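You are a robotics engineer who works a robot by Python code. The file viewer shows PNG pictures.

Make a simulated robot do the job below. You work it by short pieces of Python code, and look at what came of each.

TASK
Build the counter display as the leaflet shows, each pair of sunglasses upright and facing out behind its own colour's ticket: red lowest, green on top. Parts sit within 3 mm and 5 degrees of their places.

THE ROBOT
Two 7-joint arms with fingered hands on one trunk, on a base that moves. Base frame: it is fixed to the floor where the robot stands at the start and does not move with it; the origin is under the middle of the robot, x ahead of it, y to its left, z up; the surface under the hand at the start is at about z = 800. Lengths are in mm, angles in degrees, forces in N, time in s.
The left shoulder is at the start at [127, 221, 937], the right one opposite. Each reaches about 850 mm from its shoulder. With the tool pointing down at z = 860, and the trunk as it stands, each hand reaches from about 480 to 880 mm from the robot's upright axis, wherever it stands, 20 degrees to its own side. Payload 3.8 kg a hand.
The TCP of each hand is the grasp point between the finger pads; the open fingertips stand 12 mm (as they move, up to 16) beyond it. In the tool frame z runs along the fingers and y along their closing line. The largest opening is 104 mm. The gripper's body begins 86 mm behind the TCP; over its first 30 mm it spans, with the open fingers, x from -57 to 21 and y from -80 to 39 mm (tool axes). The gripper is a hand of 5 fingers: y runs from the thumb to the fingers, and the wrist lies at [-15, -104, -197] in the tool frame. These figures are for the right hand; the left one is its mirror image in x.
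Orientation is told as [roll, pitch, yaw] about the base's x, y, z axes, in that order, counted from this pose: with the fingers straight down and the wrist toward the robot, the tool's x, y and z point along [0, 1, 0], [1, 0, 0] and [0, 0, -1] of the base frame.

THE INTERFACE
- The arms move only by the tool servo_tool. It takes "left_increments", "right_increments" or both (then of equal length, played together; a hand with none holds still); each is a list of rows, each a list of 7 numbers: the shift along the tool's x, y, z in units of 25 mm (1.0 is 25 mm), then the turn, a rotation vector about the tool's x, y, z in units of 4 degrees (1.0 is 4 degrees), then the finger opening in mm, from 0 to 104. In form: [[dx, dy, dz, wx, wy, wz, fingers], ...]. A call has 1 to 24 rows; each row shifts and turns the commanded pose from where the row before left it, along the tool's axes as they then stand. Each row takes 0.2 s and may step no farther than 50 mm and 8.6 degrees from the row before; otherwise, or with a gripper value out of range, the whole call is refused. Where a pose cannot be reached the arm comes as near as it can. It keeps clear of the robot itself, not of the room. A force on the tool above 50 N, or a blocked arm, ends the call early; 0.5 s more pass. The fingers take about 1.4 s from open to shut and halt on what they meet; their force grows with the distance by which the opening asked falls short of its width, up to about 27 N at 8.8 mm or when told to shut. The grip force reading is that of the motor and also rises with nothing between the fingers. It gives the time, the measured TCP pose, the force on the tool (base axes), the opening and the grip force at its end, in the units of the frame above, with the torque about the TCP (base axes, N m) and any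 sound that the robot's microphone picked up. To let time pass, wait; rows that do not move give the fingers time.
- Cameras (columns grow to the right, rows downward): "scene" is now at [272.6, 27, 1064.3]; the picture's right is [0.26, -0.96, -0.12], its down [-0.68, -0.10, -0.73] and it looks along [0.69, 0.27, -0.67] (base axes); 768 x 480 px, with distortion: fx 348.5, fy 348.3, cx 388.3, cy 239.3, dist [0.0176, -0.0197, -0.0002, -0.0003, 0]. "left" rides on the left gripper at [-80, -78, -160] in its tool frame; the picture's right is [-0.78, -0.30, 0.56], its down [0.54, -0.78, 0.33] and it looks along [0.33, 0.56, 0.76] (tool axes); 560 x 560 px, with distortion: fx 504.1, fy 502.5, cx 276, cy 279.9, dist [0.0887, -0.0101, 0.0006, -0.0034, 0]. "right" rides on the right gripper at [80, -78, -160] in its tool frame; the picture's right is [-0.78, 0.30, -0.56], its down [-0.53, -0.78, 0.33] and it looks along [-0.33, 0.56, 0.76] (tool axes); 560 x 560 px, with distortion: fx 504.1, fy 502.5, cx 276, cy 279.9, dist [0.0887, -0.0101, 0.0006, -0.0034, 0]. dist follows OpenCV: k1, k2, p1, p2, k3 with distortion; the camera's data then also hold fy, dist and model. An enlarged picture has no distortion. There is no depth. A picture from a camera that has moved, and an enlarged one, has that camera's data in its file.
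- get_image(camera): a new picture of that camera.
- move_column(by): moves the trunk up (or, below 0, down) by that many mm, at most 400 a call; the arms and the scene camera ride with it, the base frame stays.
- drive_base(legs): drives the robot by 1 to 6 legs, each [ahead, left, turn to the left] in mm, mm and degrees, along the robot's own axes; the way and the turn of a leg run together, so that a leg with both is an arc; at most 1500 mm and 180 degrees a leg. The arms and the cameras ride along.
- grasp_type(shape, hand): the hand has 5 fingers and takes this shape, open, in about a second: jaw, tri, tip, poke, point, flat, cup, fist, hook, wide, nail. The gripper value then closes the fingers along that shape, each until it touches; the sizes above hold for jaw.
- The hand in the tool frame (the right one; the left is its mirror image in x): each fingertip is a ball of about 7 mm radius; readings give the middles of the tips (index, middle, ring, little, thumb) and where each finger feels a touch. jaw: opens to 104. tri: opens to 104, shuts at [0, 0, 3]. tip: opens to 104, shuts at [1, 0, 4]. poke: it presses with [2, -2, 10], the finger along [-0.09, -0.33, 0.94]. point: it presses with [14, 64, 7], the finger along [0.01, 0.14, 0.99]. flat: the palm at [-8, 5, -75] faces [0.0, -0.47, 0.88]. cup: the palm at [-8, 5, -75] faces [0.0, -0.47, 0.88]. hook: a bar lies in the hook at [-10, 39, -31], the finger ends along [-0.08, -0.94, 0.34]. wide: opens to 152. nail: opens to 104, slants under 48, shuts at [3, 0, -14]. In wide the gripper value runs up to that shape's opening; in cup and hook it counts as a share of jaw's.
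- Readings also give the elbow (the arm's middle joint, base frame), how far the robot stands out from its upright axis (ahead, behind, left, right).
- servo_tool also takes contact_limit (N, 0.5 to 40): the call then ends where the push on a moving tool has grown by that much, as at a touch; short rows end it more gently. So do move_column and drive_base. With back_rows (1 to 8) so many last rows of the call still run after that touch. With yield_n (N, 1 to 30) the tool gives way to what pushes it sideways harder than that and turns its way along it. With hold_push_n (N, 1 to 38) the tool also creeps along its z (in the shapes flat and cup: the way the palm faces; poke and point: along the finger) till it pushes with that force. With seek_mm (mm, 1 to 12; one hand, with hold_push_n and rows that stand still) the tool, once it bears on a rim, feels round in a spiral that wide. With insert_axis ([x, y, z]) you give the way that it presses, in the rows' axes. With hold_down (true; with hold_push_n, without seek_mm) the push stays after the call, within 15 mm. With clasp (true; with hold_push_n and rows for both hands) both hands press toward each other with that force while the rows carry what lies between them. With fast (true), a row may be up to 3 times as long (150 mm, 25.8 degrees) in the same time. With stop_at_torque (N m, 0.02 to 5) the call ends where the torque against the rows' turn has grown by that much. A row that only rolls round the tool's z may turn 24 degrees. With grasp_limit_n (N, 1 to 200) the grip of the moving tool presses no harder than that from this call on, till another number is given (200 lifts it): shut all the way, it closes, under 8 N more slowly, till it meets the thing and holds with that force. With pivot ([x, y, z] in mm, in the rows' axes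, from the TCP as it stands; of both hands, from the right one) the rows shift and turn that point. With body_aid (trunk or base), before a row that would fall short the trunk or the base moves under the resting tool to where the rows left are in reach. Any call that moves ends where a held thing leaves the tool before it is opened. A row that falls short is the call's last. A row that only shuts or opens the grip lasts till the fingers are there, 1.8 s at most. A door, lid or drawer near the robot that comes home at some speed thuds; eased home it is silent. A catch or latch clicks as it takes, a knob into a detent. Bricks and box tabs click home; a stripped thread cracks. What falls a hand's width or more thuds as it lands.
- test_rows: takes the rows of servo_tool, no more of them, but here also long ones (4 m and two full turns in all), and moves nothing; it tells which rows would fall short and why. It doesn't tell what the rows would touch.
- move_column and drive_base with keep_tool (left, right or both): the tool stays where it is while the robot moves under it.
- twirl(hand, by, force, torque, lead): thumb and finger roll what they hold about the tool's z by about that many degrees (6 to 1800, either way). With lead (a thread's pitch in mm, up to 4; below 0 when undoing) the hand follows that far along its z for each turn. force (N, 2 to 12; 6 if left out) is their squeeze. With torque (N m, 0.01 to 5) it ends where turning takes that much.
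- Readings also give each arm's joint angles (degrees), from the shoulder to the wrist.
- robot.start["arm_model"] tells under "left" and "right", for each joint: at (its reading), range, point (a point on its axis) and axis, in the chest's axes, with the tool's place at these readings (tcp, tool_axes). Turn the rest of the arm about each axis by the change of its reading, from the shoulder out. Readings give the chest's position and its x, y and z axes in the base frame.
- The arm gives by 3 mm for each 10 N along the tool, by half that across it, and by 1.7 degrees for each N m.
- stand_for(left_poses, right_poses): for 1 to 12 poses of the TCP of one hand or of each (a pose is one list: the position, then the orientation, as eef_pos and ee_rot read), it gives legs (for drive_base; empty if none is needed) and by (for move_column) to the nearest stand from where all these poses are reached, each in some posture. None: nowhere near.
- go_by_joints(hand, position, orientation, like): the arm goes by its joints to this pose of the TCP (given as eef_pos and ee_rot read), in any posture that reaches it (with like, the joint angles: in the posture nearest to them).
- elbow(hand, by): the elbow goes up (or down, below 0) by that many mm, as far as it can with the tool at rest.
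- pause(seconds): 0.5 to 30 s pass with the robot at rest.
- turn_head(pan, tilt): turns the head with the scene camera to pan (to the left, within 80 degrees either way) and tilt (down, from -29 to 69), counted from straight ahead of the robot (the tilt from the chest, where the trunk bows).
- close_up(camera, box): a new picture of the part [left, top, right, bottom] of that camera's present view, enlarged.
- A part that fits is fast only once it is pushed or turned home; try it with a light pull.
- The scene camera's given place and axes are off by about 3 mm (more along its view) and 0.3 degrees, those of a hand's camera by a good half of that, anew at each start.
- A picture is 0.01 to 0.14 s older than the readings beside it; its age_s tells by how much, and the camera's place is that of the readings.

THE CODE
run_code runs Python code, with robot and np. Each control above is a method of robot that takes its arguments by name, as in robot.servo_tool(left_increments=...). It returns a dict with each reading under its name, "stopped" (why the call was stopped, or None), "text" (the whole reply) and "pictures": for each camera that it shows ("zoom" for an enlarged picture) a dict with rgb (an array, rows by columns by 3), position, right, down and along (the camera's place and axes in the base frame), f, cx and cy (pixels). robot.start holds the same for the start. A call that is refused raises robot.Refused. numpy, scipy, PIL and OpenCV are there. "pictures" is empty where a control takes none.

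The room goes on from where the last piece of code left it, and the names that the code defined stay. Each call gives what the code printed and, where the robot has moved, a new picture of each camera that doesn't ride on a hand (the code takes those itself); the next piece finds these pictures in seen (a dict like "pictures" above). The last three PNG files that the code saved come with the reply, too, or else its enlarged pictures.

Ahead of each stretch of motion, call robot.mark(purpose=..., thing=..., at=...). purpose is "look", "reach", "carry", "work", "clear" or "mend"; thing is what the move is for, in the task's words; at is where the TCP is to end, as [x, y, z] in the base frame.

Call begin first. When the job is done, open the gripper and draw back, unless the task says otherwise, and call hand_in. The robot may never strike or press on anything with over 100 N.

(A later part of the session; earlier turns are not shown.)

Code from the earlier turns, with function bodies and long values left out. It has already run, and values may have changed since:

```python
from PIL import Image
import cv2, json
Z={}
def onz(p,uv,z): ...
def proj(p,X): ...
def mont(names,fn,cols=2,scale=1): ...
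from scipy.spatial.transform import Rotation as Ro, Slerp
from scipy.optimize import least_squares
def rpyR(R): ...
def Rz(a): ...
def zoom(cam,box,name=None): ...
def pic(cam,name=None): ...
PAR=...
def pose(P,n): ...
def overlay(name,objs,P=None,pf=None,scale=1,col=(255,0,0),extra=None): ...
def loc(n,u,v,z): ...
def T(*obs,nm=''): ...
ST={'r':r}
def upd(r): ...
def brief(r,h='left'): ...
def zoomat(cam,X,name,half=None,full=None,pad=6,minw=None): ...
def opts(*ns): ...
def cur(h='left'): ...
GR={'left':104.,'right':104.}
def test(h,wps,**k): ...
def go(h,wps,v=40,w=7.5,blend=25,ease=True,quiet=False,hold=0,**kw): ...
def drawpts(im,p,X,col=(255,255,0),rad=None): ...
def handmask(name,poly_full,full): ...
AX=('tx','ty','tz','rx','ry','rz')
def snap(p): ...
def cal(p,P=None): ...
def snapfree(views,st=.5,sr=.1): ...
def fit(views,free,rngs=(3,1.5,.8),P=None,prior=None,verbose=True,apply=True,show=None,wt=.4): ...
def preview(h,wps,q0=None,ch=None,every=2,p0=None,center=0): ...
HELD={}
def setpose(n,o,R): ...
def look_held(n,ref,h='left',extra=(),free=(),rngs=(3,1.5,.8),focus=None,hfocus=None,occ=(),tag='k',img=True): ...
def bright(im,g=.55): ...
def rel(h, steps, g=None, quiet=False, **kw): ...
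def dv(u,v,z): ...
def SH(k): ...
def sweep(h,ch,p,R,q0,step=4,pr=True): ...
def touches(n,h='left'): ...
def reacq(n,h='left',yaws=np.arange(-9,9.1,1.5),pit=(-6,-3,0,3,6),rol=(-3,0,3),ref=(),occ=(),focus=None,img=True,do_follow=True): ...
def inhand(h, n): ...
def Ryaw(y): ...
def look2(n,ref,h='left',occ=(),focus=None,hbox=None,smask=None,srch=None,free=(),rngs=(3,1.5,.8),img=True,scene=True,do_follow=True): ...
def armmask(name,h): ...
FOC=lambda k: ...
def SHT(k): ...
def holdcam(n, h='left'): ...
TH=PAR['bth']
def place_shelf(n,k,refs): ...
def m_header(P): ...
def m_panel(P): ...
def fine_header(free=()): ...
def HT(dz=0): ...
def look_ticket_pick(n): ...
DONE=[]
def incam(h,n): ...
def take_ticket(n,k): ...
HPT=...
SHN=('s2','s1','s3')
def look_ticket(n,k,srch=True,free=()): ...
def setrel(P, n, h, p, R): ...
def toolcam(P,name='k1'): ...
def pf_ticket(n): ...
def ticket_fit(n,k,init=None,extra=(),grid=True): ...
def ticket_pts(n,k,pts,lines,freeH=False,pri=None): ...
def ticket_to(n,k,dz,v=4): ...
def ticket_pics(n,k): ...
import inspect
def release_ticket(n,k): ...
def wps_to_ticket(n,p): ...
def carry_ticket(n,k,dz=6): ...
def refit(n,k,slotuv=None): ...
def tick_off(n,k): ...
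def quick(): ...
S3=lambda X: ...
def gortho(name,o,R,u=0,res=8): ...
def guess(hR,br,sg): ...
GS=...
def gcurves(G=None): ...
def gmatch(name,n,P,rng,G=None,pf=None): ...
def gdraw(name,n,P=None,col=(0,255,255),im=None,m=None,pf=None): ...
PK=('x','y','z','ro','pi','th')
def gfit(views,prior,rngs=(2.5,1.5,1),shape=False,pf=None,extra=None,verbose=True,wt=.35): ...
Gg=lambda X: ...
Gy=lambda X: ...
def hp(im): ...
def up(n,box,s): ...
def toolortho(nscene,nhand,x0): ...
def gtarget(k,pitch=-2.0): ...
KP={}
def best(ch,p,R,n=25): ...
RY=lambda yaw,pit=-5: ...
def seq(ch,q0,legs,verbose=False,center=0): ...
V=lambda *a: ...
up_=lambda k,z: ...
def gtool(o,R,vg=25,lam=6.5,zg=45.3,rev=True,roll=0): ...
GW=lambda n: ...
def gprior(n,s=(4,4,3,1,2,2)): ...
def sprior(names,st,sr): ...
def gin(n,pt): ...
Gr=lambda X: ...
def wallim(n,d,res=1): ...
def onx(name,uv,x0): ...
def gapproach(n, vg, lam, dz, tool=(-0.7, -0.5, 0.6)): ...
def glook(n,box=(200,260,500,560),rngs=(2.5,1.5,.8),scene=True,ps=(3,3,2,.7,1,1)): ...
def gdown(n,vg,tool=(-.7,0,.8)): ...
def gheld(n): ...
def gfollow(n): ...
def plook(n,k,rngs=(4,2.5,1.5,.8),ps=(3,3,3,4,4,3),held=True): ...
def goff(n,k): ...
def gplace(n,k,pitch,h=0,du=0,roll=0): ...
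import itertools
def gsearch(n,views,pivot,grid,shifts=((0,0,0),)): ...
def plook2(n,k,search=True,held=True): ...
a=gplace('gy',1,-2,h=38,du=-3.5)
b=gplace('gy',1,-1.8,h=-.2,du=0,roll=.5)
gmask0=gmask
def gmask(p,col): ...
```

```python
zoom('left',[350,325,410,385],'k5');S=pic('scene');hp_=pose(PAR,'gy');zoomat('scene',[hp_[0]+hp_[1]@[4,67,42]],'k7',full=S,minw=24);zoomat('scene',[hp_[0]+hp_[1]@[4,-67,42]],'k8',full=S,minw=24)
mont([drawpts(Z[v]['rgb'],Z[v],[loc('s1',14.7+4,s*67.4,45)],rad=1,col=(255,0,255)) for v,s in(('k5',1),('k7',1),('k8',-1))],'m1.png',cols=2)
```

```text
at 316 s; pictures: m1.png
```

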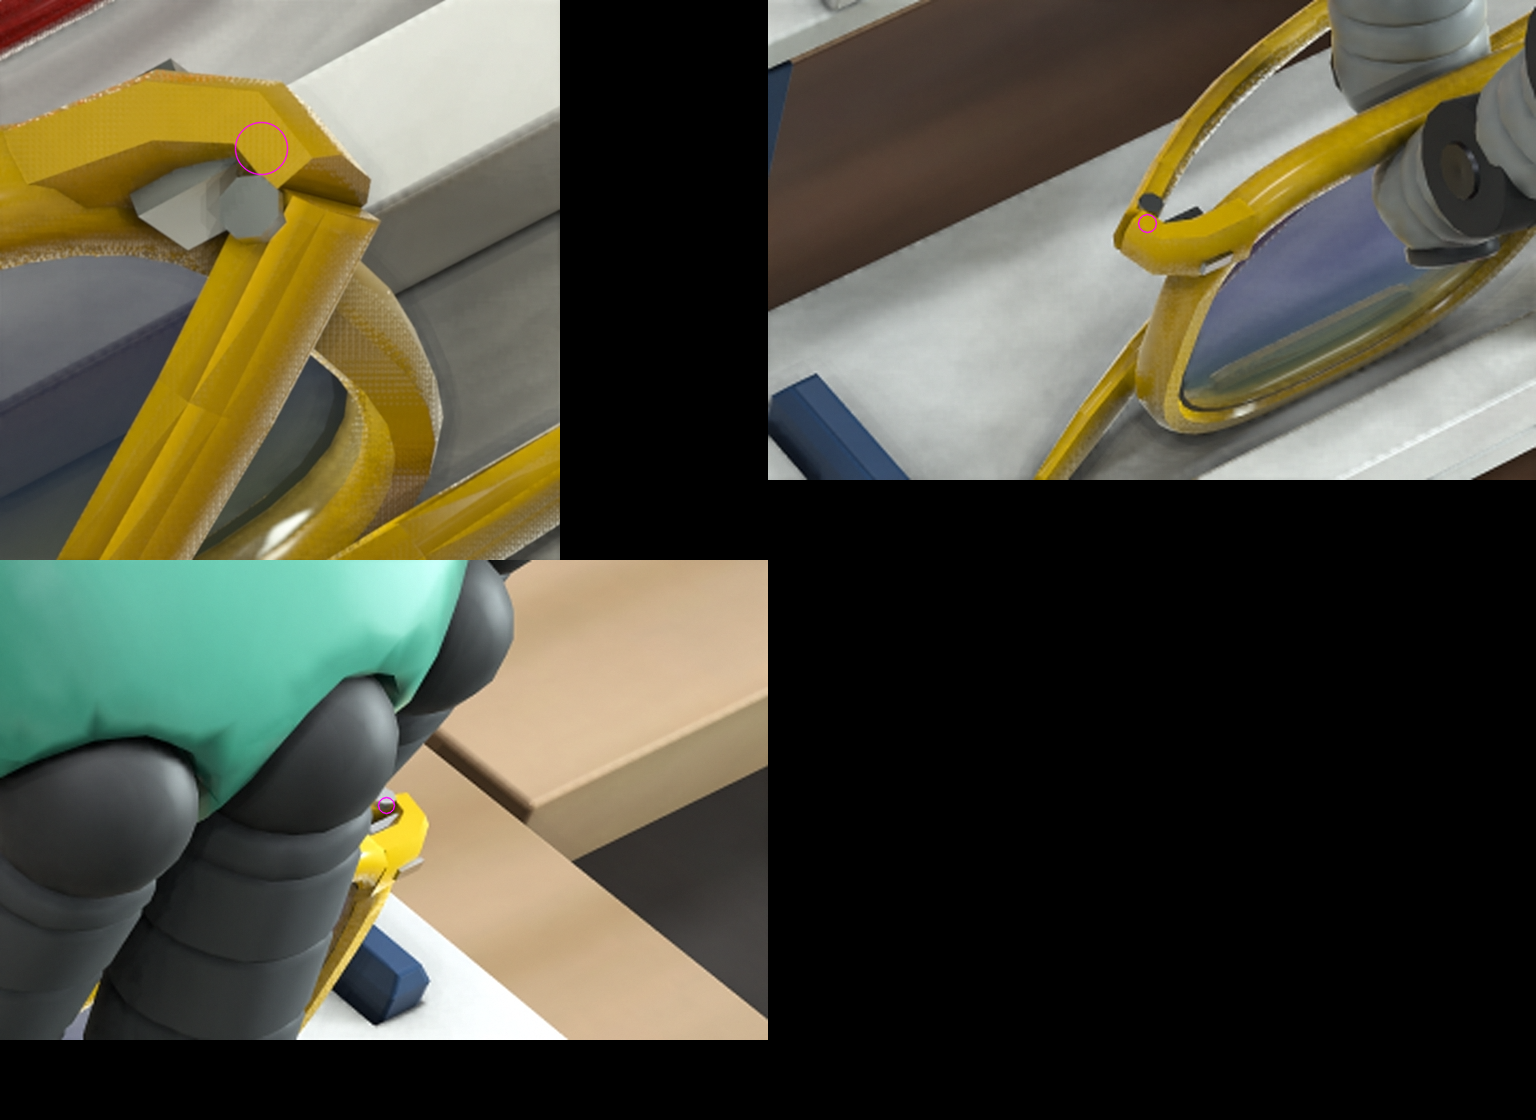

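```python
SL=lambda k,X:np.round(pose(PAR,SHN[k])[1].T@(X-pose(PAR,SHN[k])[0]),1)
X=T(('k5',(254,208)),('k7',(382,201)));print(SL(1,X));print(SL(1,onz(cal(Z['k8']),(387,237),X[2])))
os_,Rs=pose(PAR,'s2');q=cal(Z['rf1']);s=snap(Z['rf1']);PAR.update({s+a:x for a,x in zip(AX,ST['SC'])})
vs=[('rf1b',list(SHN)+['A','B','b'],['tr','ty','tg','H'])];SP=snapfree(vs,1.5,.15);fit(vs,list(SP),prior=SP,rngs=(2,1,.6))
print([SL(0,onz(cal(Z['rf1']),uv,os_[2]+SL(1,X)[2])) for uv in[(179,309),(660,55)]])
```

```text
[447.   68.4 944.3] [array([-10.6,  -0.2]), array([-3.7,  1.2])]
[20.7 66.  45.4]
[ 19.1 -67.6  45.8]

rf1b/s2:226,0.14 rf1b/s1:221,0.11 rf1b/s3:218,0.12 rf1b/A:115,0.16 rf1b/B:155,0.44 rf1b/b:126,0.28
[array([19.2, 66.2, 45.4]), array([ 19. , -67.6,  45.4])]
at 316 s; pictures: none, as the robot has not moved
```

```python
robot.mark(purpose='clear',thing='yellow sunglasses',at=[float(x) for x in cur()[0]+[0,0,30]])
r=rel('left',[dv(0,0,0)]*5,g=[3,7,11,14,14]);HELD.pop('gy',None);(DONE.add if isinstance(DONE,set) else DONE.append)('gy')
KP['gg']=gtool(*pose(PAR,'gg'),vg=31,lam=4.5);KP['gg'][0][2]+=2
p,R=cur();print(KP['gg'][0],rpyR(KP['gg'][1]))
w=[(p+dv(-6,15,120),R,16),(V(590,240,1085),KP['gg'][1],16),(V(645,470,965),KP['gg'][1],16),(KP['gg'][0]+[0,-15,70],KP['gg'][1],14),(KP['gg'][0]+[0,0,24],KP['gg'][1],14)]
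q=preview('left',w+[(*KP['gg'],14)],every=2);t=test('left',w+[(*KP['gg'],14)])
F=pic('left','k1');zoom('left',[200,260,500,560],'k3');S=pic('scene');zoomat('scene',GW('gy'),'k6',full=S,minw=100);mont([gdraw('k3','gy'),gdraw('k6','gy')],'m1.png')
```

```text
stop: None | pos [447.0, 31.1, 946.2] [-1.1, -0.6, -170.6] F [0.0, -0.1, 0.9] T [-0.02, 0.0, -0.02] gap 11.3 grip 0.0 
   q [89.7, 41.8, -100.9, 76.9, 129.4, -71.1, -86.0] elbow [558.2, 353.9, 1219.2] base [87.1, 384.4, -60.4] chest [78.7, 394.3, 1240.1]
   >> left joints allow a turn about the tool's z of: [100.0, -60.0]
   >> stops so far: 2
   moved [ 0.2 -0.2 -0.3]
[648.8 670.7 848.8] [  -0.3   -3.  -172.6]
[445.  35. 984.] [  94.   44. -100.   81.  130.  -73.  -82.] e0 elb [ 562.  359. 1234.] [169. 181. 212. 181.]
[ 443.   48. 1057.] [100.  47. -98.  85. 132. -79. -77.] e0 elb [ 567.  376. 1262.] [189. 208. 239. 208.]
[ 484.  103. 1072.] [102.  58. -97.  91. 133. -84. -80.] e0 elb [ 580.  431. 1262.] [188. 217. 232. 215.]
[ 532.  165. 1078.] [103.  69. -97.  93. 133. -91. -86.] e0 elb [ 583.  487. 1257.] [184. 218. 234. 218.]
[ 579.  226. 1083.] [104.  78. -97.  92. 132. -99. -94.] e0 elb [ 577.  532. 1252.] [181. 214. 243. 214.]
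[ 603.  293. 1058.] [ 103.   88.  -98.   95.  129. -102. -101.] e0 elb [ 562.  581. 1240.] [173. 201. 234. 201.]
[ 619.  360. 1022.] [ 101.   98. -101.   96.  126. -103. -110.] e0 elb [ 540.  624. 1231.] [167. 187. 220. 187.]
[635. 428. 987.] [  98.  105. -103.   94.  122. -104. -121.] e0 elb [ 518.  655. 1227.] [164. 176. 207. 176.]
[646. 499. 958.] [  96.  111. -106.   90.  118. -105. -133.] e0 elb [ 496.  678. 1225.] [162. 168. 196. 168.]
[647. 574. 939.] [  95.  117. -108.   86.  114. -106. -144.] e0 elb [ 474.  698. 1226.] [162. 163. 185. 163.]
[649. 647. 917.] [  94.  120. -112.   77.  111. -106. -156.] e0 elb [ 463.  707. 1226.] [161. 159. 178. 158.]
[649. 671. 849.] [  99.  114. -130.   66.  113.  -97. -165.] e0 elb [ 482.  690. 1209.] [147. 147. 168. 144.]
test: every row is in reach
left fingertips at the last pose, as now bent (base frame): [[632.0, 679.0, 842.0], [634.0, 661.0, 842.0], [661.0, 648.0, 901.0], [663.0, 637.0, 907.0], [662.0, 673.0, 842.0]]
at 319 s; pictures: scene, m1.png
```

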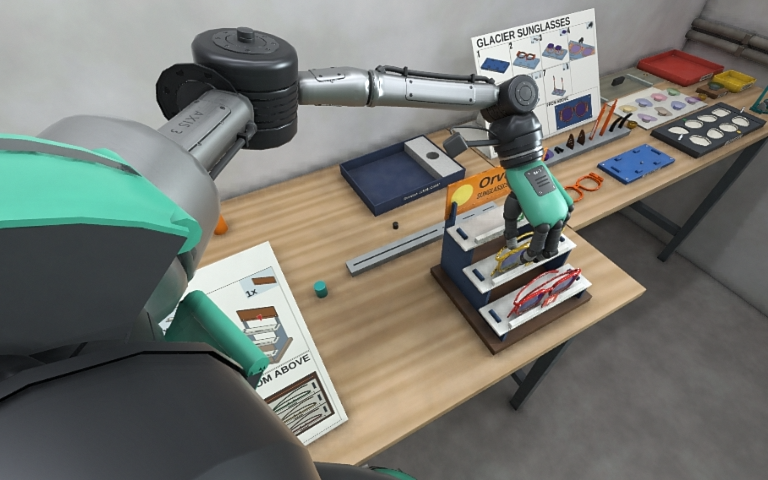

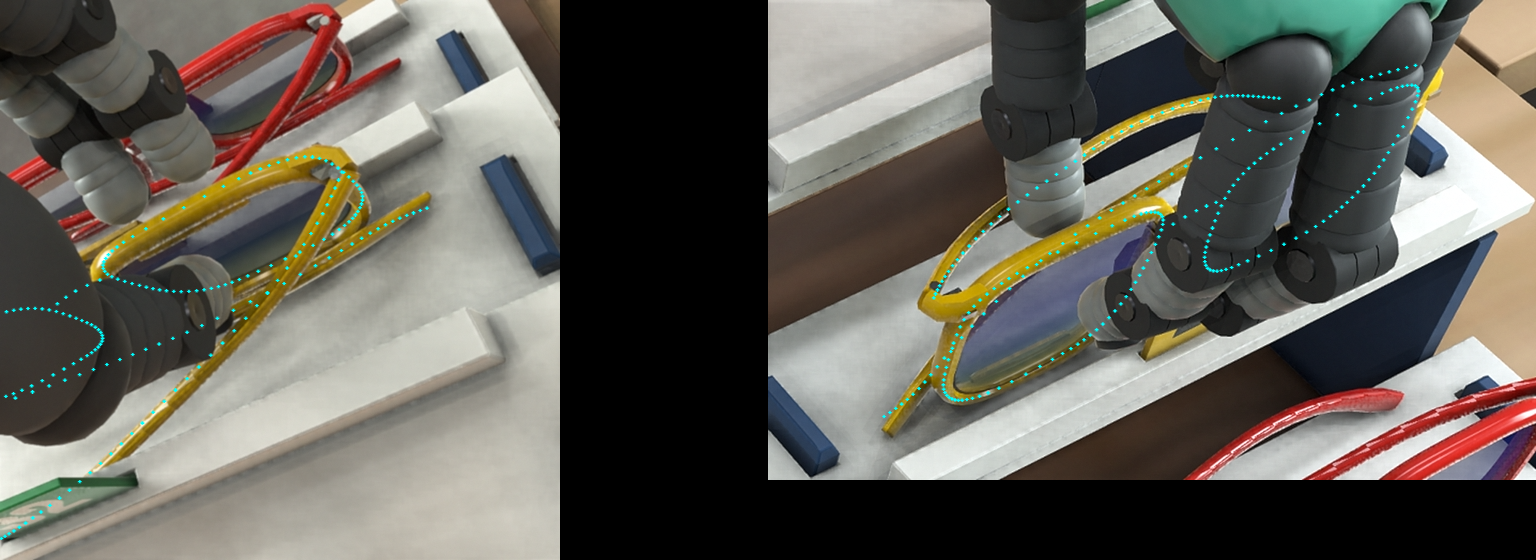

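```python
r=rel('left',[dv(0,0,3),dv(0,0,8),dv(0,0,13)],quiet=True)
robot.mark(purpose='reach',thing='green sunglasses',at=[float(x) for x in KP['gg'][0]])
r=go('left',w,v=40,hold=2,blend=25);print(r['left_fingertips'])
glook('gg',rngs=(3,2,1,.8),scene=False);gin('gg',(0,31,47.8));Image.fromarray(gdraw('k1','gg')).save('m2.png')
```

```text
stop: None | pos [644.3, 673.1, 871.4] [-0.1, -3.1, -172.4] F [0.4, 0.4, 0.4] T [0.0, 0.01, -0.02] gap 12.8 grip 0.0 
   q [97.4, 117.3, -123.3, 69.8, 111.2, -100.0, -163.4] elbow [471.4, 700.7, 1211.7] base [87.1, 384.4, -60.4] chest [78.4, 395.2, 1240.8]
   >> left joints allow a turn about the tool's z of: [10.0, -190.0]
   >> stops so far: 2
   off [-4.5  2.4 -1.4]
[[-9.3, 14.7, 4.5], [9.3, 14.2, 4.5], [24.7, -6.5, -56.2], [35.5, -7.5, -62.6], [0.4, -16.1, 2.8]]
ggx=653.86(0.28) ggy=638.29(0.63) ggz=799.53(1.05) ggro=-0.02(0.48) ggpi=-2.30(0.34) ggth=7.47(0.26)
k1/gg:53,0.15 k3/gg:55,0.15
point in tool [3.39, -3.76, 23.81] angles vs hand [-0.0, -5.2, -0.1]
at 325 s; pictures: scene, m1.png, m2.png
```

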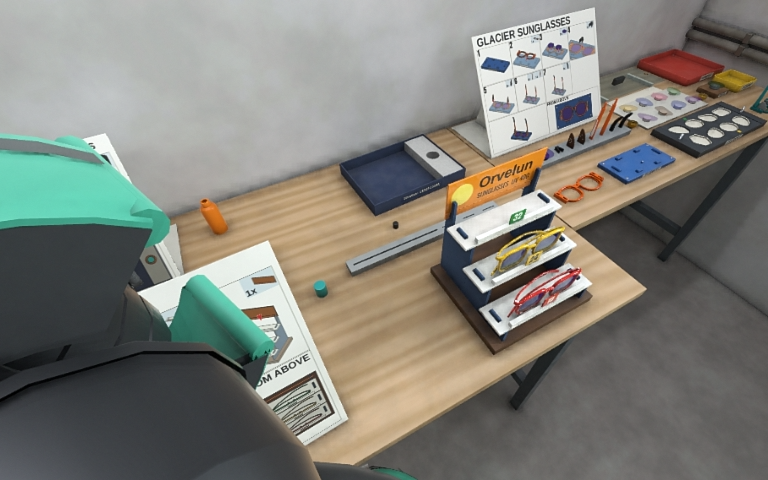

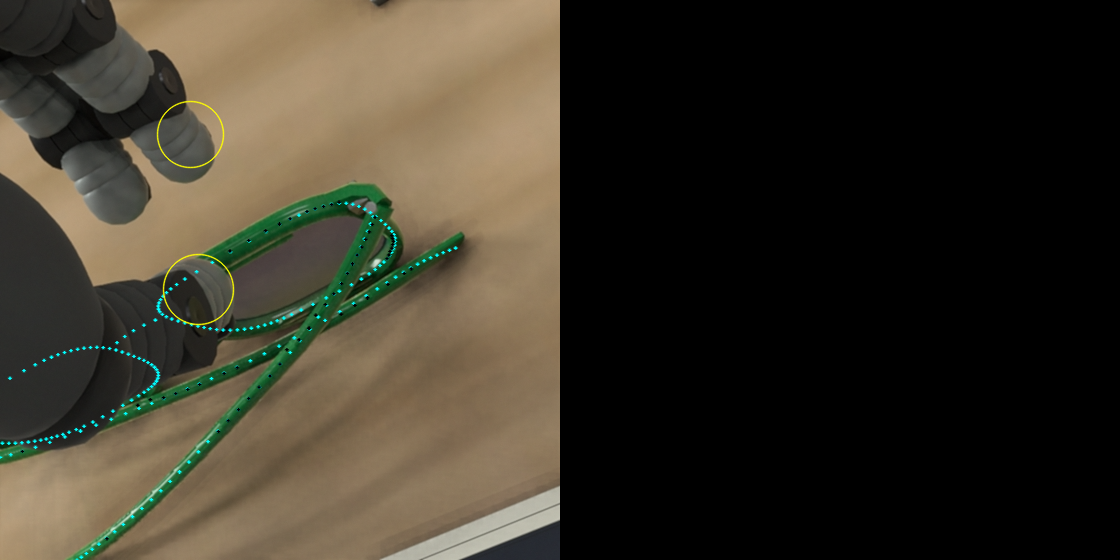

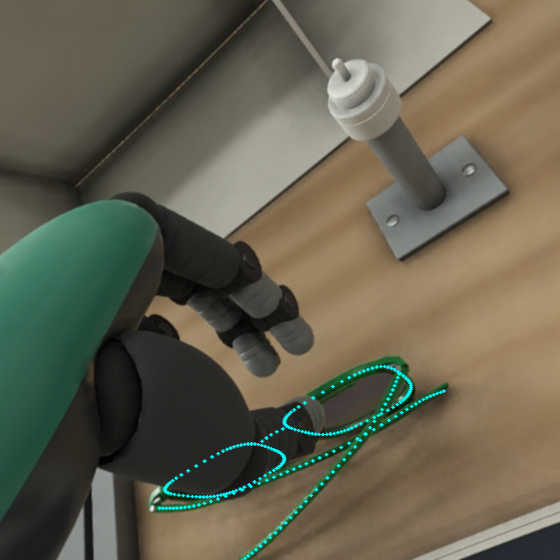

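```python
p,R=cur();d=R@(gin('gg',(0,32,47.8))-np.array([0,0,.8]));xy=np.r_[d[:2],0];z=np.r_[0,0,d[2]]
r=rel('left',[xy*.5+z*.2,xy*.4+z*.3,xy*.1+z*.27,z*.15,z*.08,z*0,z*0],contact_limit=3);assert not r['stopped']
glook('gg',scene=False);x=gin('gg',(0,32,47.8))
if abs(x[1])<2 and -1.5<x[2]<2.5:
    r=upd(robot.servo_tool(left_increments=[[0,0,0,0,0,0,0]]*2,grasp_limit_n=7));GR['left']=0;brief(r);print(r['left_fingertips'])
    glook('gg',ps=(3,3,2,2,3,3),scene=False);x=gin('gg',(0,32,47.8))
Image.fromarray(zoom('left',[260,320,380,440])['rgb']).save('m2.png')
```

```text
point in tool [2.39, -3.77, 23.81] angles vs hand [-0.0, -5.2, -0.1]
stop: None | pos [650.0, 671.2, 846.6] [-0.2, -3.1, -172.4] F [0.2, 0.3, 0.1] T [-0.03, 0.06, -0.02] gap 12.8 grip 0.0 
   q [100.3, 113.9, -130.4, 65.7, 113.4, -96.8, -165.4] elbow [484.0, 692.3, 1205.7] base [87.1, 384.4, -60.4] chest [78.4, 395.1, 1240.8]
   >> left joints allow a turn about the tool's z of: [10.0, -180.0]
   >> stops so far: 2
   moved [  5.4  -2.6 -24.8]
ggx=653.56(0.34) ggy=638.03(0.57) ggz=799.09(0.84) ggro=-0.69(0.54) ggpi=-0.77(0.48) ggth=7.10(0.23)
k1/gg:55,0.17 k3/gg:49,0.19
point in tool [-0.13, -1.18, 0.58] angles vs hand [-0.7, -3.7, -0.5]
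stop: None | pos [650.2, 671.0, 846.6] [-0.2, -3.1, -172.4] F [0.0, 0.8, 0.1] T [0.02, -0.01, -0.01] gap 0.0 grip 6.7 
   q [100.4, 113.9, -130.4, 65.7, 113.4, -96.7, -165.4] elbow [482.6, 689.7, 1208.6] base [87.1, 384.4, -60.4] chest [78.5, 395.1, 1240.8]
   >> left_touch: [[-7.9, 0.9, 3.5], [9.0, 2.8, 1.4], -, -, [-0.2, -1.1, 2.0]]
   >> left joints allow a turn about the tool's z of: [10.0, -180.0]
   >> stops so far: 2
[[-8.7, 4.6, 3.2], [7.6, 8.5, 4.0], [24.7, -7.5, -61.4], [36.0, -7.4, -67.7], [0.0, -6.2, 3.5]]
ggx=654.33(0.42) ggy=635.83(1.00) ggz=800.00(1.20) ggro=-1.05(0.83) ggpi=-4.52(0.51) ggth=4.31(0.39)
k1/gg:37,0.24 k3/gg:30,0.28
point in tool [1.48, -0.06, 0.06] angles vs hand [-0.9, -7.4, -3.3]
at 329 s; pictures: scene, m1.png, m2.png
```

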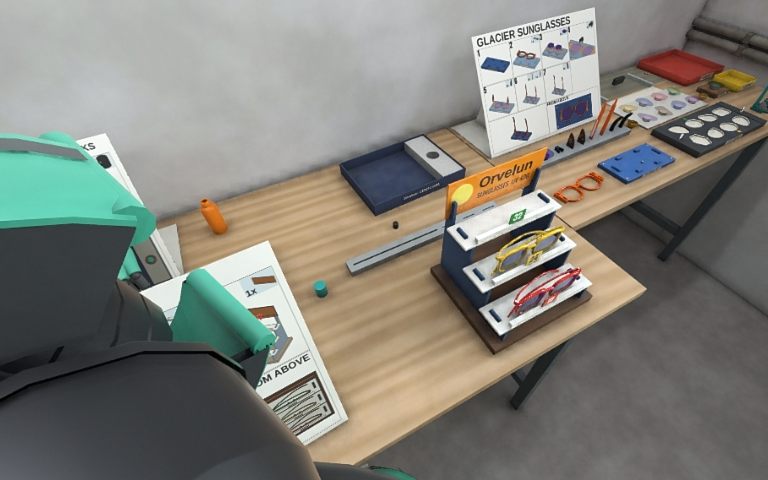

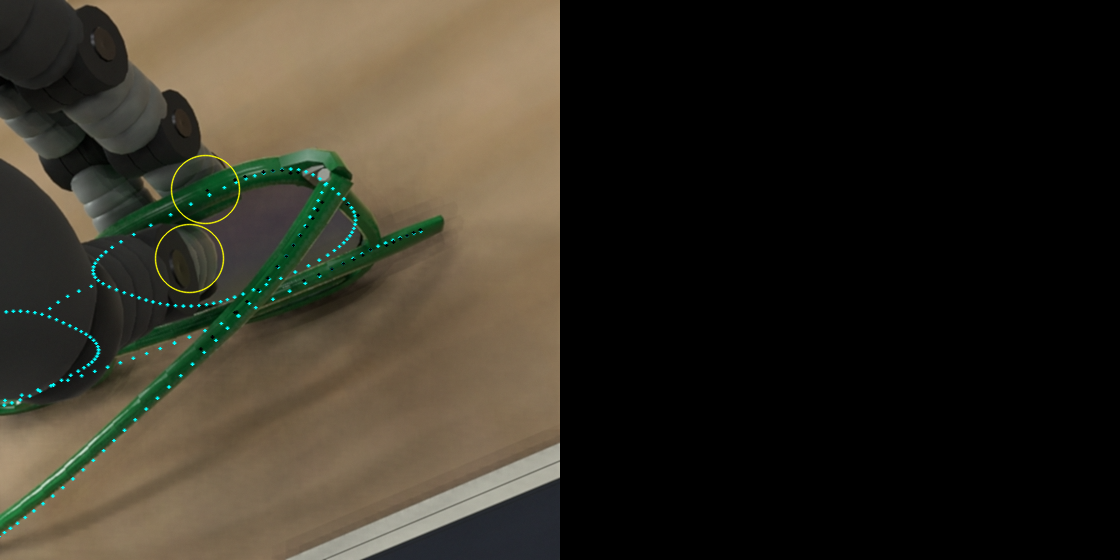

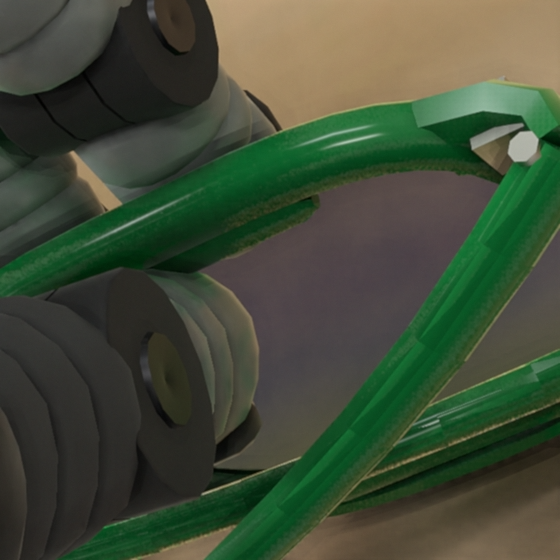

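```python
def gsolo(n,vg=32):
    gsearch(n,['k1','k3'],(0,vg,46),[range(-6,7,2),range(-12,13,2),range(-8,9,2)],list(itertools.product((-1.5,0,1.5),(-2,0,2),(0,))))
    gfit([(v,n) for v in('k1','k3')],gprior(n,(2,2,1,3,3,3)),rngs=(2,1.5,1,.8));gin(n,(0,vg,47.8))
    mont([gdraw(v,n,m=gmatch(v,n,PAR,1)) for v in('k1','k3')],'m1.png')
gsolo('gg')
```

```text
[(np.float64(0.5759761629552184), (6, -4, -6), (0, 0, 0)), (np.float64(0.6340771619236869), (0, -6, -2), (-1.5, 2, 0)), (np.float64(0.6561337401639298), (6, 0, -4), (-1.5, 0, 0))]
ggx=654.54(0.31) ggy=639.33(0.70) ggz=797.27(0.91) ggro=2.60(0.65) ggpi=-9.21(0.40) ggth=0.32(0.38)
k1/gg:40,0.10 k3/gg:36,0.16
point in tool [0.51, 1.41, 1.37] angles vs hand [2.9, -12.1, -7.3]
at 329 s; pictures: m1.png
```

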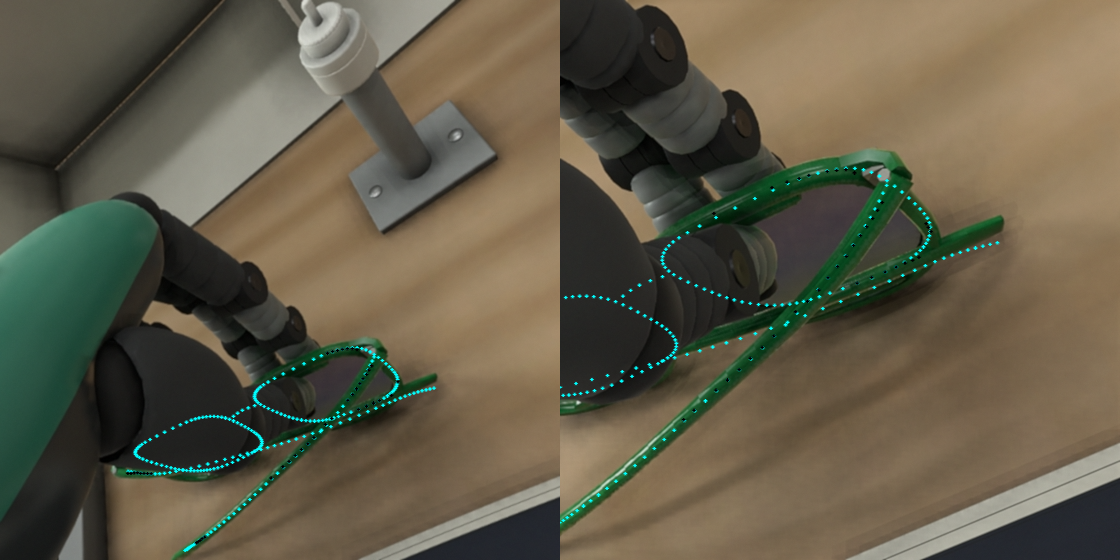

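```python
zoom('left',[280,310,470,500],'k5');zoom('left',[90,400,250,560],'k7')
g=lambda n:np.clip((Z[n]['rgb']/255.)**.7*255,0,255).astype(np.uint8)
Image.fromarray(g('k5')).resize((1120,1120),Image.LANCZOS).save('m1.png');Image.fromarray(g('k7')).resize((840,840),Image.LANCZOS).save('m2.png')
```

```text
at 329 s; pictures: m1.png, m2.png
```

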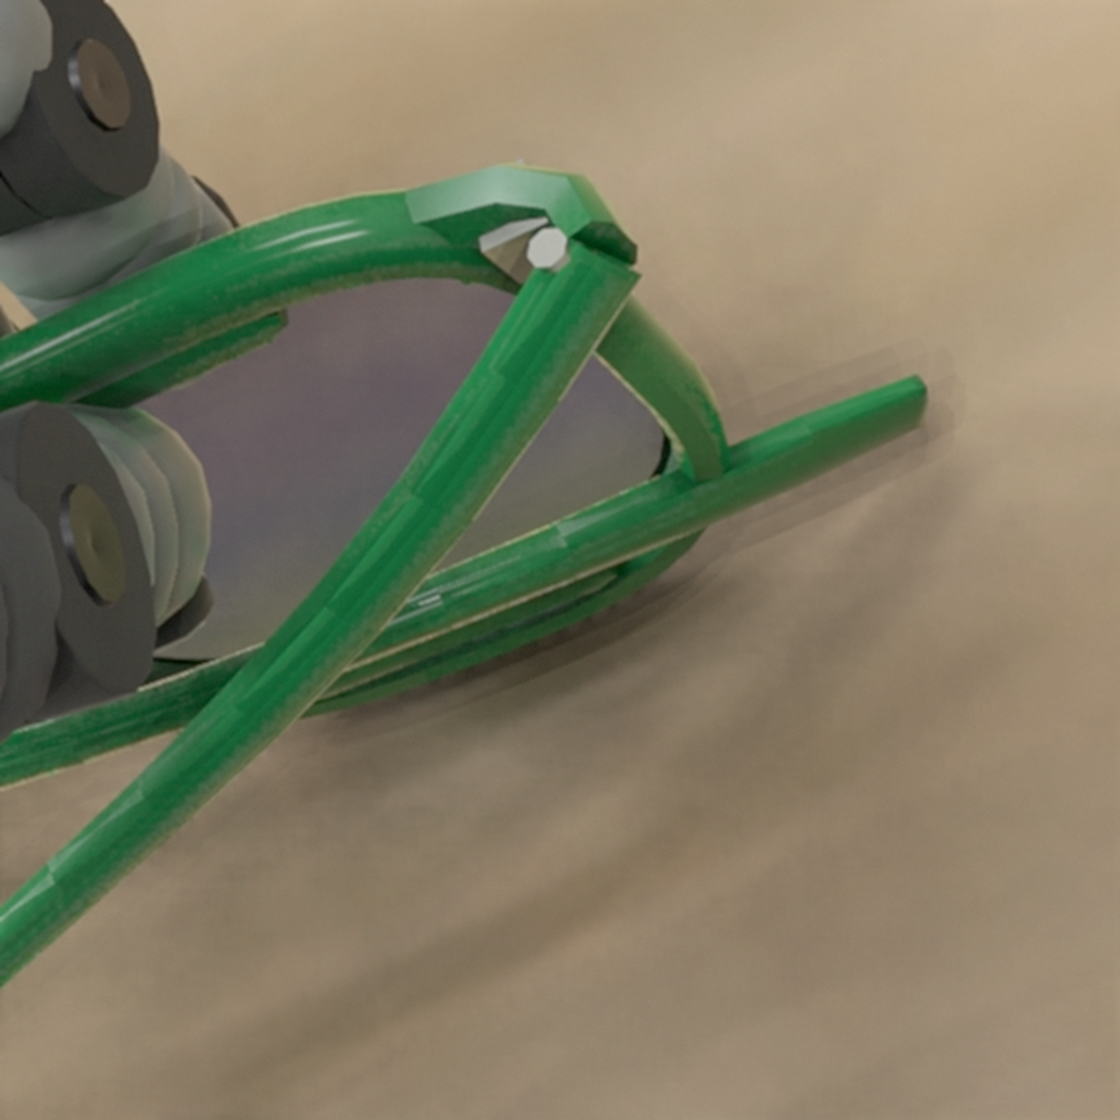

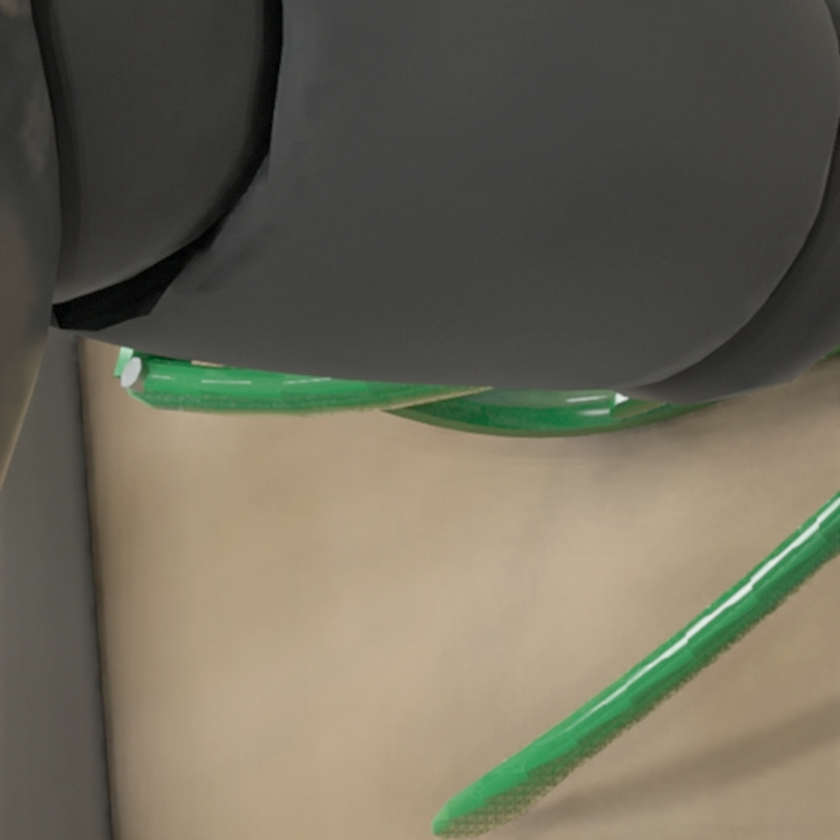

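```python
KPT=np.array([(5.5,66.8,44),(5.5,-66.8,44),(3,73,1.5),(32,-70.5,1)])
def gpnp(n,obs):
    def res(x):
        R=Ro.from_euler('xyz',x[3:],degrees=True).as_matrix();return np.concatenate([(proj(cal(Z[v]),x[:3]+R@KPT[i])-uv)/(Z[v]['f']/220) for v,i,uv in obs])
    so=least_squares(res,[PAR[n+k] for k in PK]);PAR.update({n+k:v for k,v in zip(PK,so.x)});print(np.round(so.x,1),np.round(so.fun,1))
gpnp('gg',[('k5',0,(273.5,123.5)),('k7',1,(88.7,249.3)),('k5',2,(461,196)),('k7',3,(291,552))]);gin('gg',(0,32,47.8))
gfit([(v,'gg') for v in('k1','k3','k5','k7')],gprior('gg',(2,2,2,3,3,3)),rngs=(2,1.5,1,.8));gin('gg',(0,32,47.8))
mont([gdraw(v,'gg',m=gmatch(v,'gg',PAR,1)) for v in('k5','k7')],'m1.png')
```

```text
[655.1 638.6 800.6   0.2  -8.9   2.3] [ 0.2 -1.4 -0.9  1.  -0.3  1.6  0.9 -1.1]
point in tool [-0.5, 1.41, -0.71] angles vs hand [0.4, -11.8, -5.4]
ggx=653.58(0.38) ggy=640.77(0.93) ggz=799.71(1.33) ggro=0.14(0.70) ggpi=-8.13(0.55) ggth=2.55(0.45)
k1/gg:47,0.08 k3/gg:38,0.10 k5/gg:32,0.12 k7/gg:14,0.10
point in tool [-2.85, 2.14, 0.14] angles vs hand [0.3, -11.0, -5.1]
at 329 s; pictures: m1.png
```

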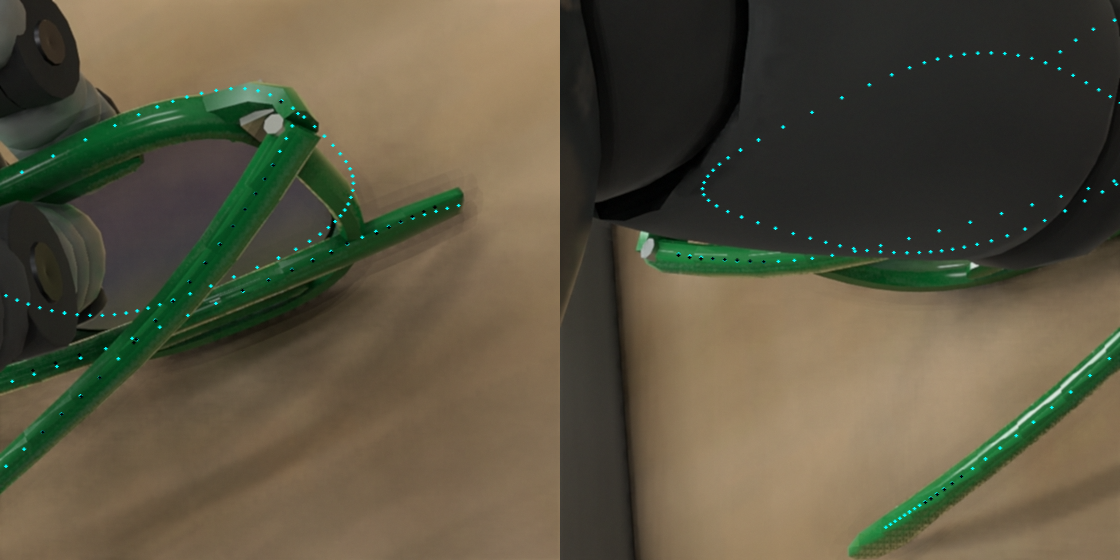

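```python
_GC={}
def gcv(P,n,G=None):
    if G is None or all(G[k] is GS[k] for k in GS):
        key=tuple(id(GS[k]) for k in GS)
        if _GC.get('k')!=key: _GC.update(k=key,v=gcurves(),keep=dict(GS))
        X,Tn,rad,cid=_GC['v']
    else: X,Tn,rad,cid=gcurves(G)
    X=X.copy();Tn=Tn.copy()
    for c,piv,a in((2,np.array([5.5,-66.8,0]),P.get(n+'hi',0.)),(3,np.array([5.5,66.8,0]),-P.get(n+'ho',0.))):
        k=cid==c;R=Rz(a);X[k]=(X[k]-piv)@R.T+piv;Tn[k]=Tn[k]@R.T
    return X,Tn,rad,cid
src=inspect.getsource(gmatch).replace('gcurves(G)','gcv(P,n,G)');exec(src)
src=inspect.getsource(gdraw).replace('gcurves()[0]','gcv(P,n)[0]');exec(src)
src=inspect.getsource(gfit).replace("X=gcurves(G)[0];out=[]","out=[];XS={n_:gcv(P,n_,G)[0] for n_ in set(m['n'] for m in M)}").replace("X[m['idx']]","XS[m['n']][m['idx']]");exec(src)
src=inspect.getsource(gsearch).replace('gcurves()[0]','gcv(PAR,n)[0]');exec(src)
GW=lambda n:gcv(PAR,n)[0]@pose(PAR,n)[1].T+pose(PAR,n)[0]
def hprior(n,s=2): return {n+k:(PAR.setdefault(n+k,0.),s) for k in('hi','ho')}
# start: frame pitched further about the hinge line, temples closed by as much
o,Rg_=pose(PAR,'gg');gpnp('gg',[('k5',0,(273.5,123.5)),('k7',1,(88.7,249.3)),('k5',2,(461,196)),('k7',3,(291,552))])
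o,Rg_=pose(PAR,'gg');c=o+Rg_@[5.5,0,44];R2=Rg_@Ro.from_euler('y',-7,degrees=True).as_matrix();setpose('gg',c-R2@[5.5,0,44],R2);PAR['gghi']=2.;PAR['ggho']=2.
gfit([(v,'gg') for v in('k1','k3','k5','k7')],{**gprior('gg',(1.5,1.5,1.5,2,4,2)),**hprior('gg')},rngs=(2,1.5,1,.8));gin('gg',(0,32,47.8))
mont([gdraw(v,'gg',m=gmatch(v,'gg',PAR,1)) for v in('k5','k7')],'m1.png')
```

```text
[655.1 638.6 800.6   0.2  -8.9   2.3] [ 0.2 -1.4 -0.9  1.  -0.3  1.6  0.9 -1.1]
ggx=659.33(0.39) ggy=639.59(0.83) ggz=801.25(1.24) ggro=1.34(0.71) ggpi=-13.93(0.34) ggth=0.27(0.34) gghi=2.71(0.13) ggho=-0.08(0.34)
k1/gg:55,0.14 k3/gg:43,0.09 k5/gg:40,0.10 k7/gg:16,0.10
point in tool [-0.67, 0.37, -1.21] angles vs hand [1.7, -16.8, -7.4]
at 329 s; pictures: m1.png
```

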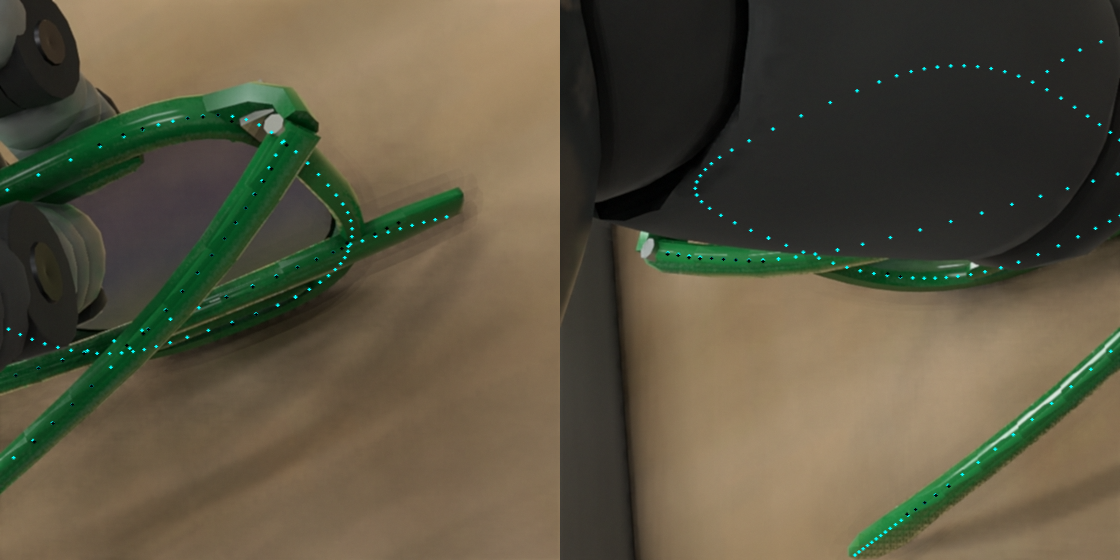

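```python
gheld('gg');robot.mark(purpose='carry',thing='green sunglasses',at=[float(x) for x in gplace('gg',2,-6)[0]])
p,R=cur();r=go('left',[(p+[0,0,40],R,0)],v=12,hold=2)
F=pic('left','k1');zoom('left',[200,260,500,560],'k3');zoom('left',[280,310,470,500],'k5');zoom('left',[90,400,250,560],'k7');gfollow('gg')
gfit([(v,'gg') for v in('k1','k3','k5','k7')],{**gprior('gg',(1.5,1.5,1.5,2,4,2)),**hprior('gg')},rngs=(3,2,1.5,1,.8));gin('gg',(0,32,47.8));print(r['left_fingertips'])
mont([gdraw(v,'gg',m=gmatch(v,'gg',PAR,1)) for v in('k5','k7')],'m1.png')
```

```text
stop: None | pos [649.8, 669.9, 887.1] [-0.2, -3.1, -172.4] F [0.0, -0.3, -0.2] T [0.0, 0.0, -0.01] gap 0.0 grip 7.0 
   q [95.6, 117.8, -119.3, 70.9, 110.9, -102.1, -162.3] elbow [469.5, 700.7, 1221.6] base [87.1, 384.4, -60.4] chest [78.5, 395.2, 1240.8]
   >> left_touch: [[-8.3, 1.5, 3.3], [9.5, 3.2, 1.8], -, -, [0.2, -2.1, 2.2]]
   >> left joints allow a turn about the tool's z of: [10.0, -190.0]
   >> stops so far: 2
   off [-0.4 -1.1  0.5]
ggx=659.42(0.45) ggy=639.26(0.71) ggz=841.78(1.17) ggro=1.07(0.55) ggpi=-13.73(0.37) ggth=0.86(0.32) gghi=2.49(0.16) ggho=-0.20(0.27)
k1/gg:55,0.13 k3/gg:44,0.13 k5/gg:37,0.12 k7/gg:25,0.11
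point in tool [-0.68, 0.42, -1.18] angles vs hand [1.4, -16.6, -6.8]
[[-8.7, 4.6, 3.2], [7.6, 8.5, 4.0], [24.3, -4.3, -66.4], [36.9, -6.0, -70.6], [0.0, -6.2, 3.5]]
at 330 s; pictures: scene, m1.png
```

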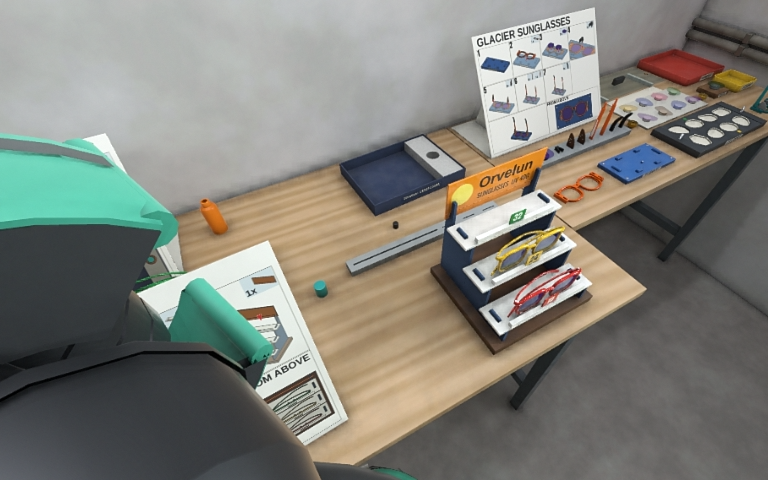

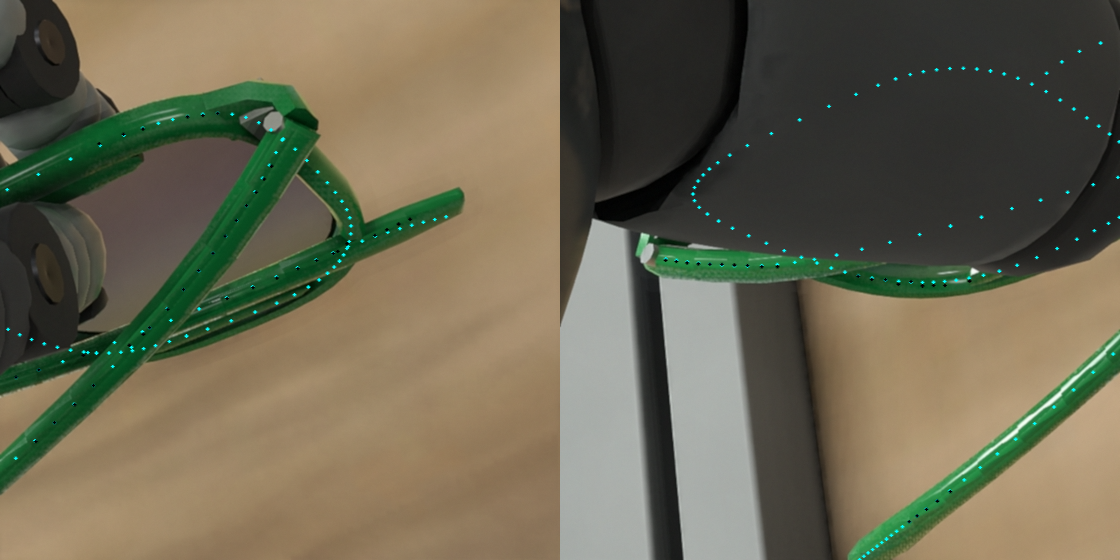

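```python
gheld('gg');a=gplace('gg',2,-7,h=112,du=-8);b=gplace('gg',2,-7,h=45,du=-5);print(a[0],b[0],rpyR(b[1]))
p,R=cur();Rm=RY(-170,-6)
w=[(V(648,640,930),R,0),(V(648,470,985),R,0),(V(595,250,1108),Rm,0),(*a,0),(*b,0)]
q=preview('left',w,every=3);t=test('left',w);assert 'every row' in t['text']
r=go('left',w,v=34,w=6,blend=30,hold=2)
def plook3(n,k,held=True,search=True,vg=32):
    sh=SHN[k];F=pic('left','k1');handmask('k1',HPT,F);zoom('left',[200,260,500,560],'k3');handmask('k3',HPT,F)
    S=pic('scene');zoomat('scene',np.vstack([opts(sh),cur()[0] if held else opts(sh)]),'k4',full=S);zoomat('scene',opts('s1','s2','s3','b'),'k2',full=S)
    if held: gfollow(n)
    zoomat('scene',GW(n),'k6',full=S,minw=100)
    for v in('k4','k2'): armmask(v,'left')
    for v in('k1','k3','k4','k6'): Z[v]['white']=True
    for v in('k1','k3','k4','k2'):
        m=Z[v]['mask'].astype(np.uint8);q=cal(Z[v])
        for g in('gr','gy','gg'):
            W=GW(g);W=W[(W-q['position'])@np.array(q['along'])>40]
            if len(W)==0: continue
            uv=proj(q,W);ppm=q['f']/np.linalg.norm(W.mean(0)-q['position'])
            for a in uv[np.abs(uv).max(1)<3000]: cv2.circle(m,(int(a[0]),int(a[1])),int(5*ppm),1,-1)
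        Z[v]['mask']=m>0
    occ=['tr','ty','tg','H'];vs=[('k1',list(SHN)+['A','B'],occ+['b']),('k3',list(SHN)+['A','B'],occ),('k4',list(SHN),occ+['A','B']),('k2',list(SHN)+['A','B','b'],occ)];SP=snapfree(vs,1.5,.15)
    s=snap(Z['k4']);PAR.update({s+a:x for a,x in zip(AX,ST['SC'])})
    fit(vs,list(SP),prior=SP,rngs=(3,2,1,.6));ST['SC']=[PAR[s+a] for a in AX];print('hand snap',[float(round(PAR[snap(Z['k1'])+a],2)) for a in AX])
    if held: gfollow(n)
    if search: gsearch(n,['k1','k3','k6'],(0,vg,46),[(-3,-1.5,0,1.5,3),(-4,-2,0,2,4),range(-6,7,2)],list(itertools.product((-1.5,0,1.5),(-2,0,2),(0,))))
    gfit([(v,n) for v in('k1','k3','k4','k6')],{**gprior(n,(3,3,3,3,3,3)),**hprior(n,.7)},rngs=(2,1.5,1,.8))
    if held: gin(n,(0,vg,47.8));gheld(n)
    goff(n,k);print(ST['r']['left_fingertips'])
    mont([gdraw(v,n,im=overlay(v,list(SHN)+['A','B']+occ,col=(255,0,255)),m=gmatch(v,n,PAR,1)) for v in('k3','k6')],'m1.png')
plook3('gg',2)
zoomat('scene',np.vstack([opts('H'),cur()[0]]),'k7');Image.fromarray(overlay('k7',['H','A','B'],col=(0,255,255))).save('m2.png')
```

```text
[ 491.1   38.4 1104.9] [ 494.1   39.  1037.9] [  -0.1   -9.9 -166.1]
[649. 647. 919.] [  94.  120. -112.   77.  111. -106. -156.] e0 elb [ 462.  708. 1226.] [162. 160. 179. 158.]
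[648. 539. 963.] [  95.  115. -105.   88.  116. -108. -137.] e0 elb [ 482.  692. 1228.] [163. 167. 194. 167.]
[ 638.  431. 1007.] [  98.  105. -100.   93.  123. -107. -120.] e0 elb [ 517.  656. 1229.] [166. 178. 214. 178.]
[ 614.  329. 1064.] [ 102.   93.  -96.   94.  130. -105. -103.] e0 elb [ 551.  605. 1237.] [172. 196. 235. 196.]
[ 584.  227. 1108.] [ 104.   78.  -94.   89.  136. -101.  -92.] e0 elb [ 576.  533. 1253.] [182. 215. 251. 215.]
[ 531.  120. 1106.] [102.  62. -94.  83. 139. -91. -85.] e0 elb [ 582.  452. 1261.] [187. 218. 244. 218.]
[ 492.   39. 1077.] [ 98.  48. -95.  73. 140. -84. -84.] e0 elb [ 569.  381. 1253.] [183. 201. 240. 201.]
[ 494.   39. 1038.] [ 94.  48. -96.  72. 139. -81. -88.] e0 elb [ 569.  380. 1239.] [173. 187. 223. 187.]
test: every row is in reach
left fingertips at the last pose, as now bent (base frame): [[487.0, 46.0, 1036.0], [488.0, 29.0, 1037.0], [516.0, 19.0, 1104.0], [521.0, 8.0, 1108.0], [501.0, 41.0, 1035.0]]
stop: None | pos [493.8, 39.1, 1039.0] [0.2, -10.2, -166.2] F [-0.2, -0.6, 0.9] T [0.0, 0.0, 0.0] gap 0.0 grip 6.9 
   q [91.1, 48.3, -90.8, 72.5, 136.4, -82.0, -86.6] elbow [569.3, 380.2, 1232.2] base [87.0, 384.4, -60.4] chest [78.9, 395.8, 1241.6]
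   >> left_touch: [[-9.7, 0.5, 2.3], [9.1, 1.7, 1.8], -, -, [-1.2, -1.7, 2.6]]
   >> left joints allow a turn about the tool's z of: [90.0, -260.0]
   >> stops so far: 2
   off [-0.3  0.1  1.1]

k1/s2:73,0.30 k1/s1:62,0.66 k1/s3:78,0.17 k1/B:3,0.21 k3/s2:36,0.12 k3/s1:19,0.54 k3/s3:49,0.12 k4/s1:46,0.09 k4/s3:209,0.15 k2/s2:199,0.14 k2/s1:202,0.17 k2/s3:202,0.11 k2/A:105,0.20 k2/B:168,0.35 k2/b:123,0.28
hand snap [0.18, -0.87, -0.4, -0.04, 0.0, -0.24]
[(np.float64(-0.12928529433029898), (0, 0, 2), (0, 0, 0)), (np.float64(0.007921391216320631), (0, -2, 2), (0, 0, 0)), (np.float64(0.030752991767193733), (1.5, 0, 2), (0, 0, 0))]
ggx=502.71(0.18) ggy=8.54(0.15) ggz=995.21(0.18) ggro=0.01(0.20) ggpi=-5.94(0.30) ggth=9.45(0.11) gghi=2.63(0.13) ggho=-0.40(0.18)
k1/gg:42,0.20 k3/gg:47,0.20 k4/gg:51,0.15 k6/gg:56,0.16
point in tool [-0.59, -0.03, -3.09] angles vs hand [0.9, -15.7, -4.7]
gg base [12.5, -0.0, 48.1] mid [9.9, -0.0, 73.0] lens feet [11.2, 36.0, 48.0] [13.8, -36.0, 48.2] tips [47.3, -67.8, 52.7] [14.7, 72.1, 49.4] ang [-0.2, -6.0, 2.1]
[[-10.6, 6.4, 4.2], [8.8, 6.9, 3.2], [25.2, -3.7, -65.3], [36.9, -6.0, -70.6], [-0.1, -6.4, 2.4]]
at 336 s; pictures: scene, m1.png, m2.png
```

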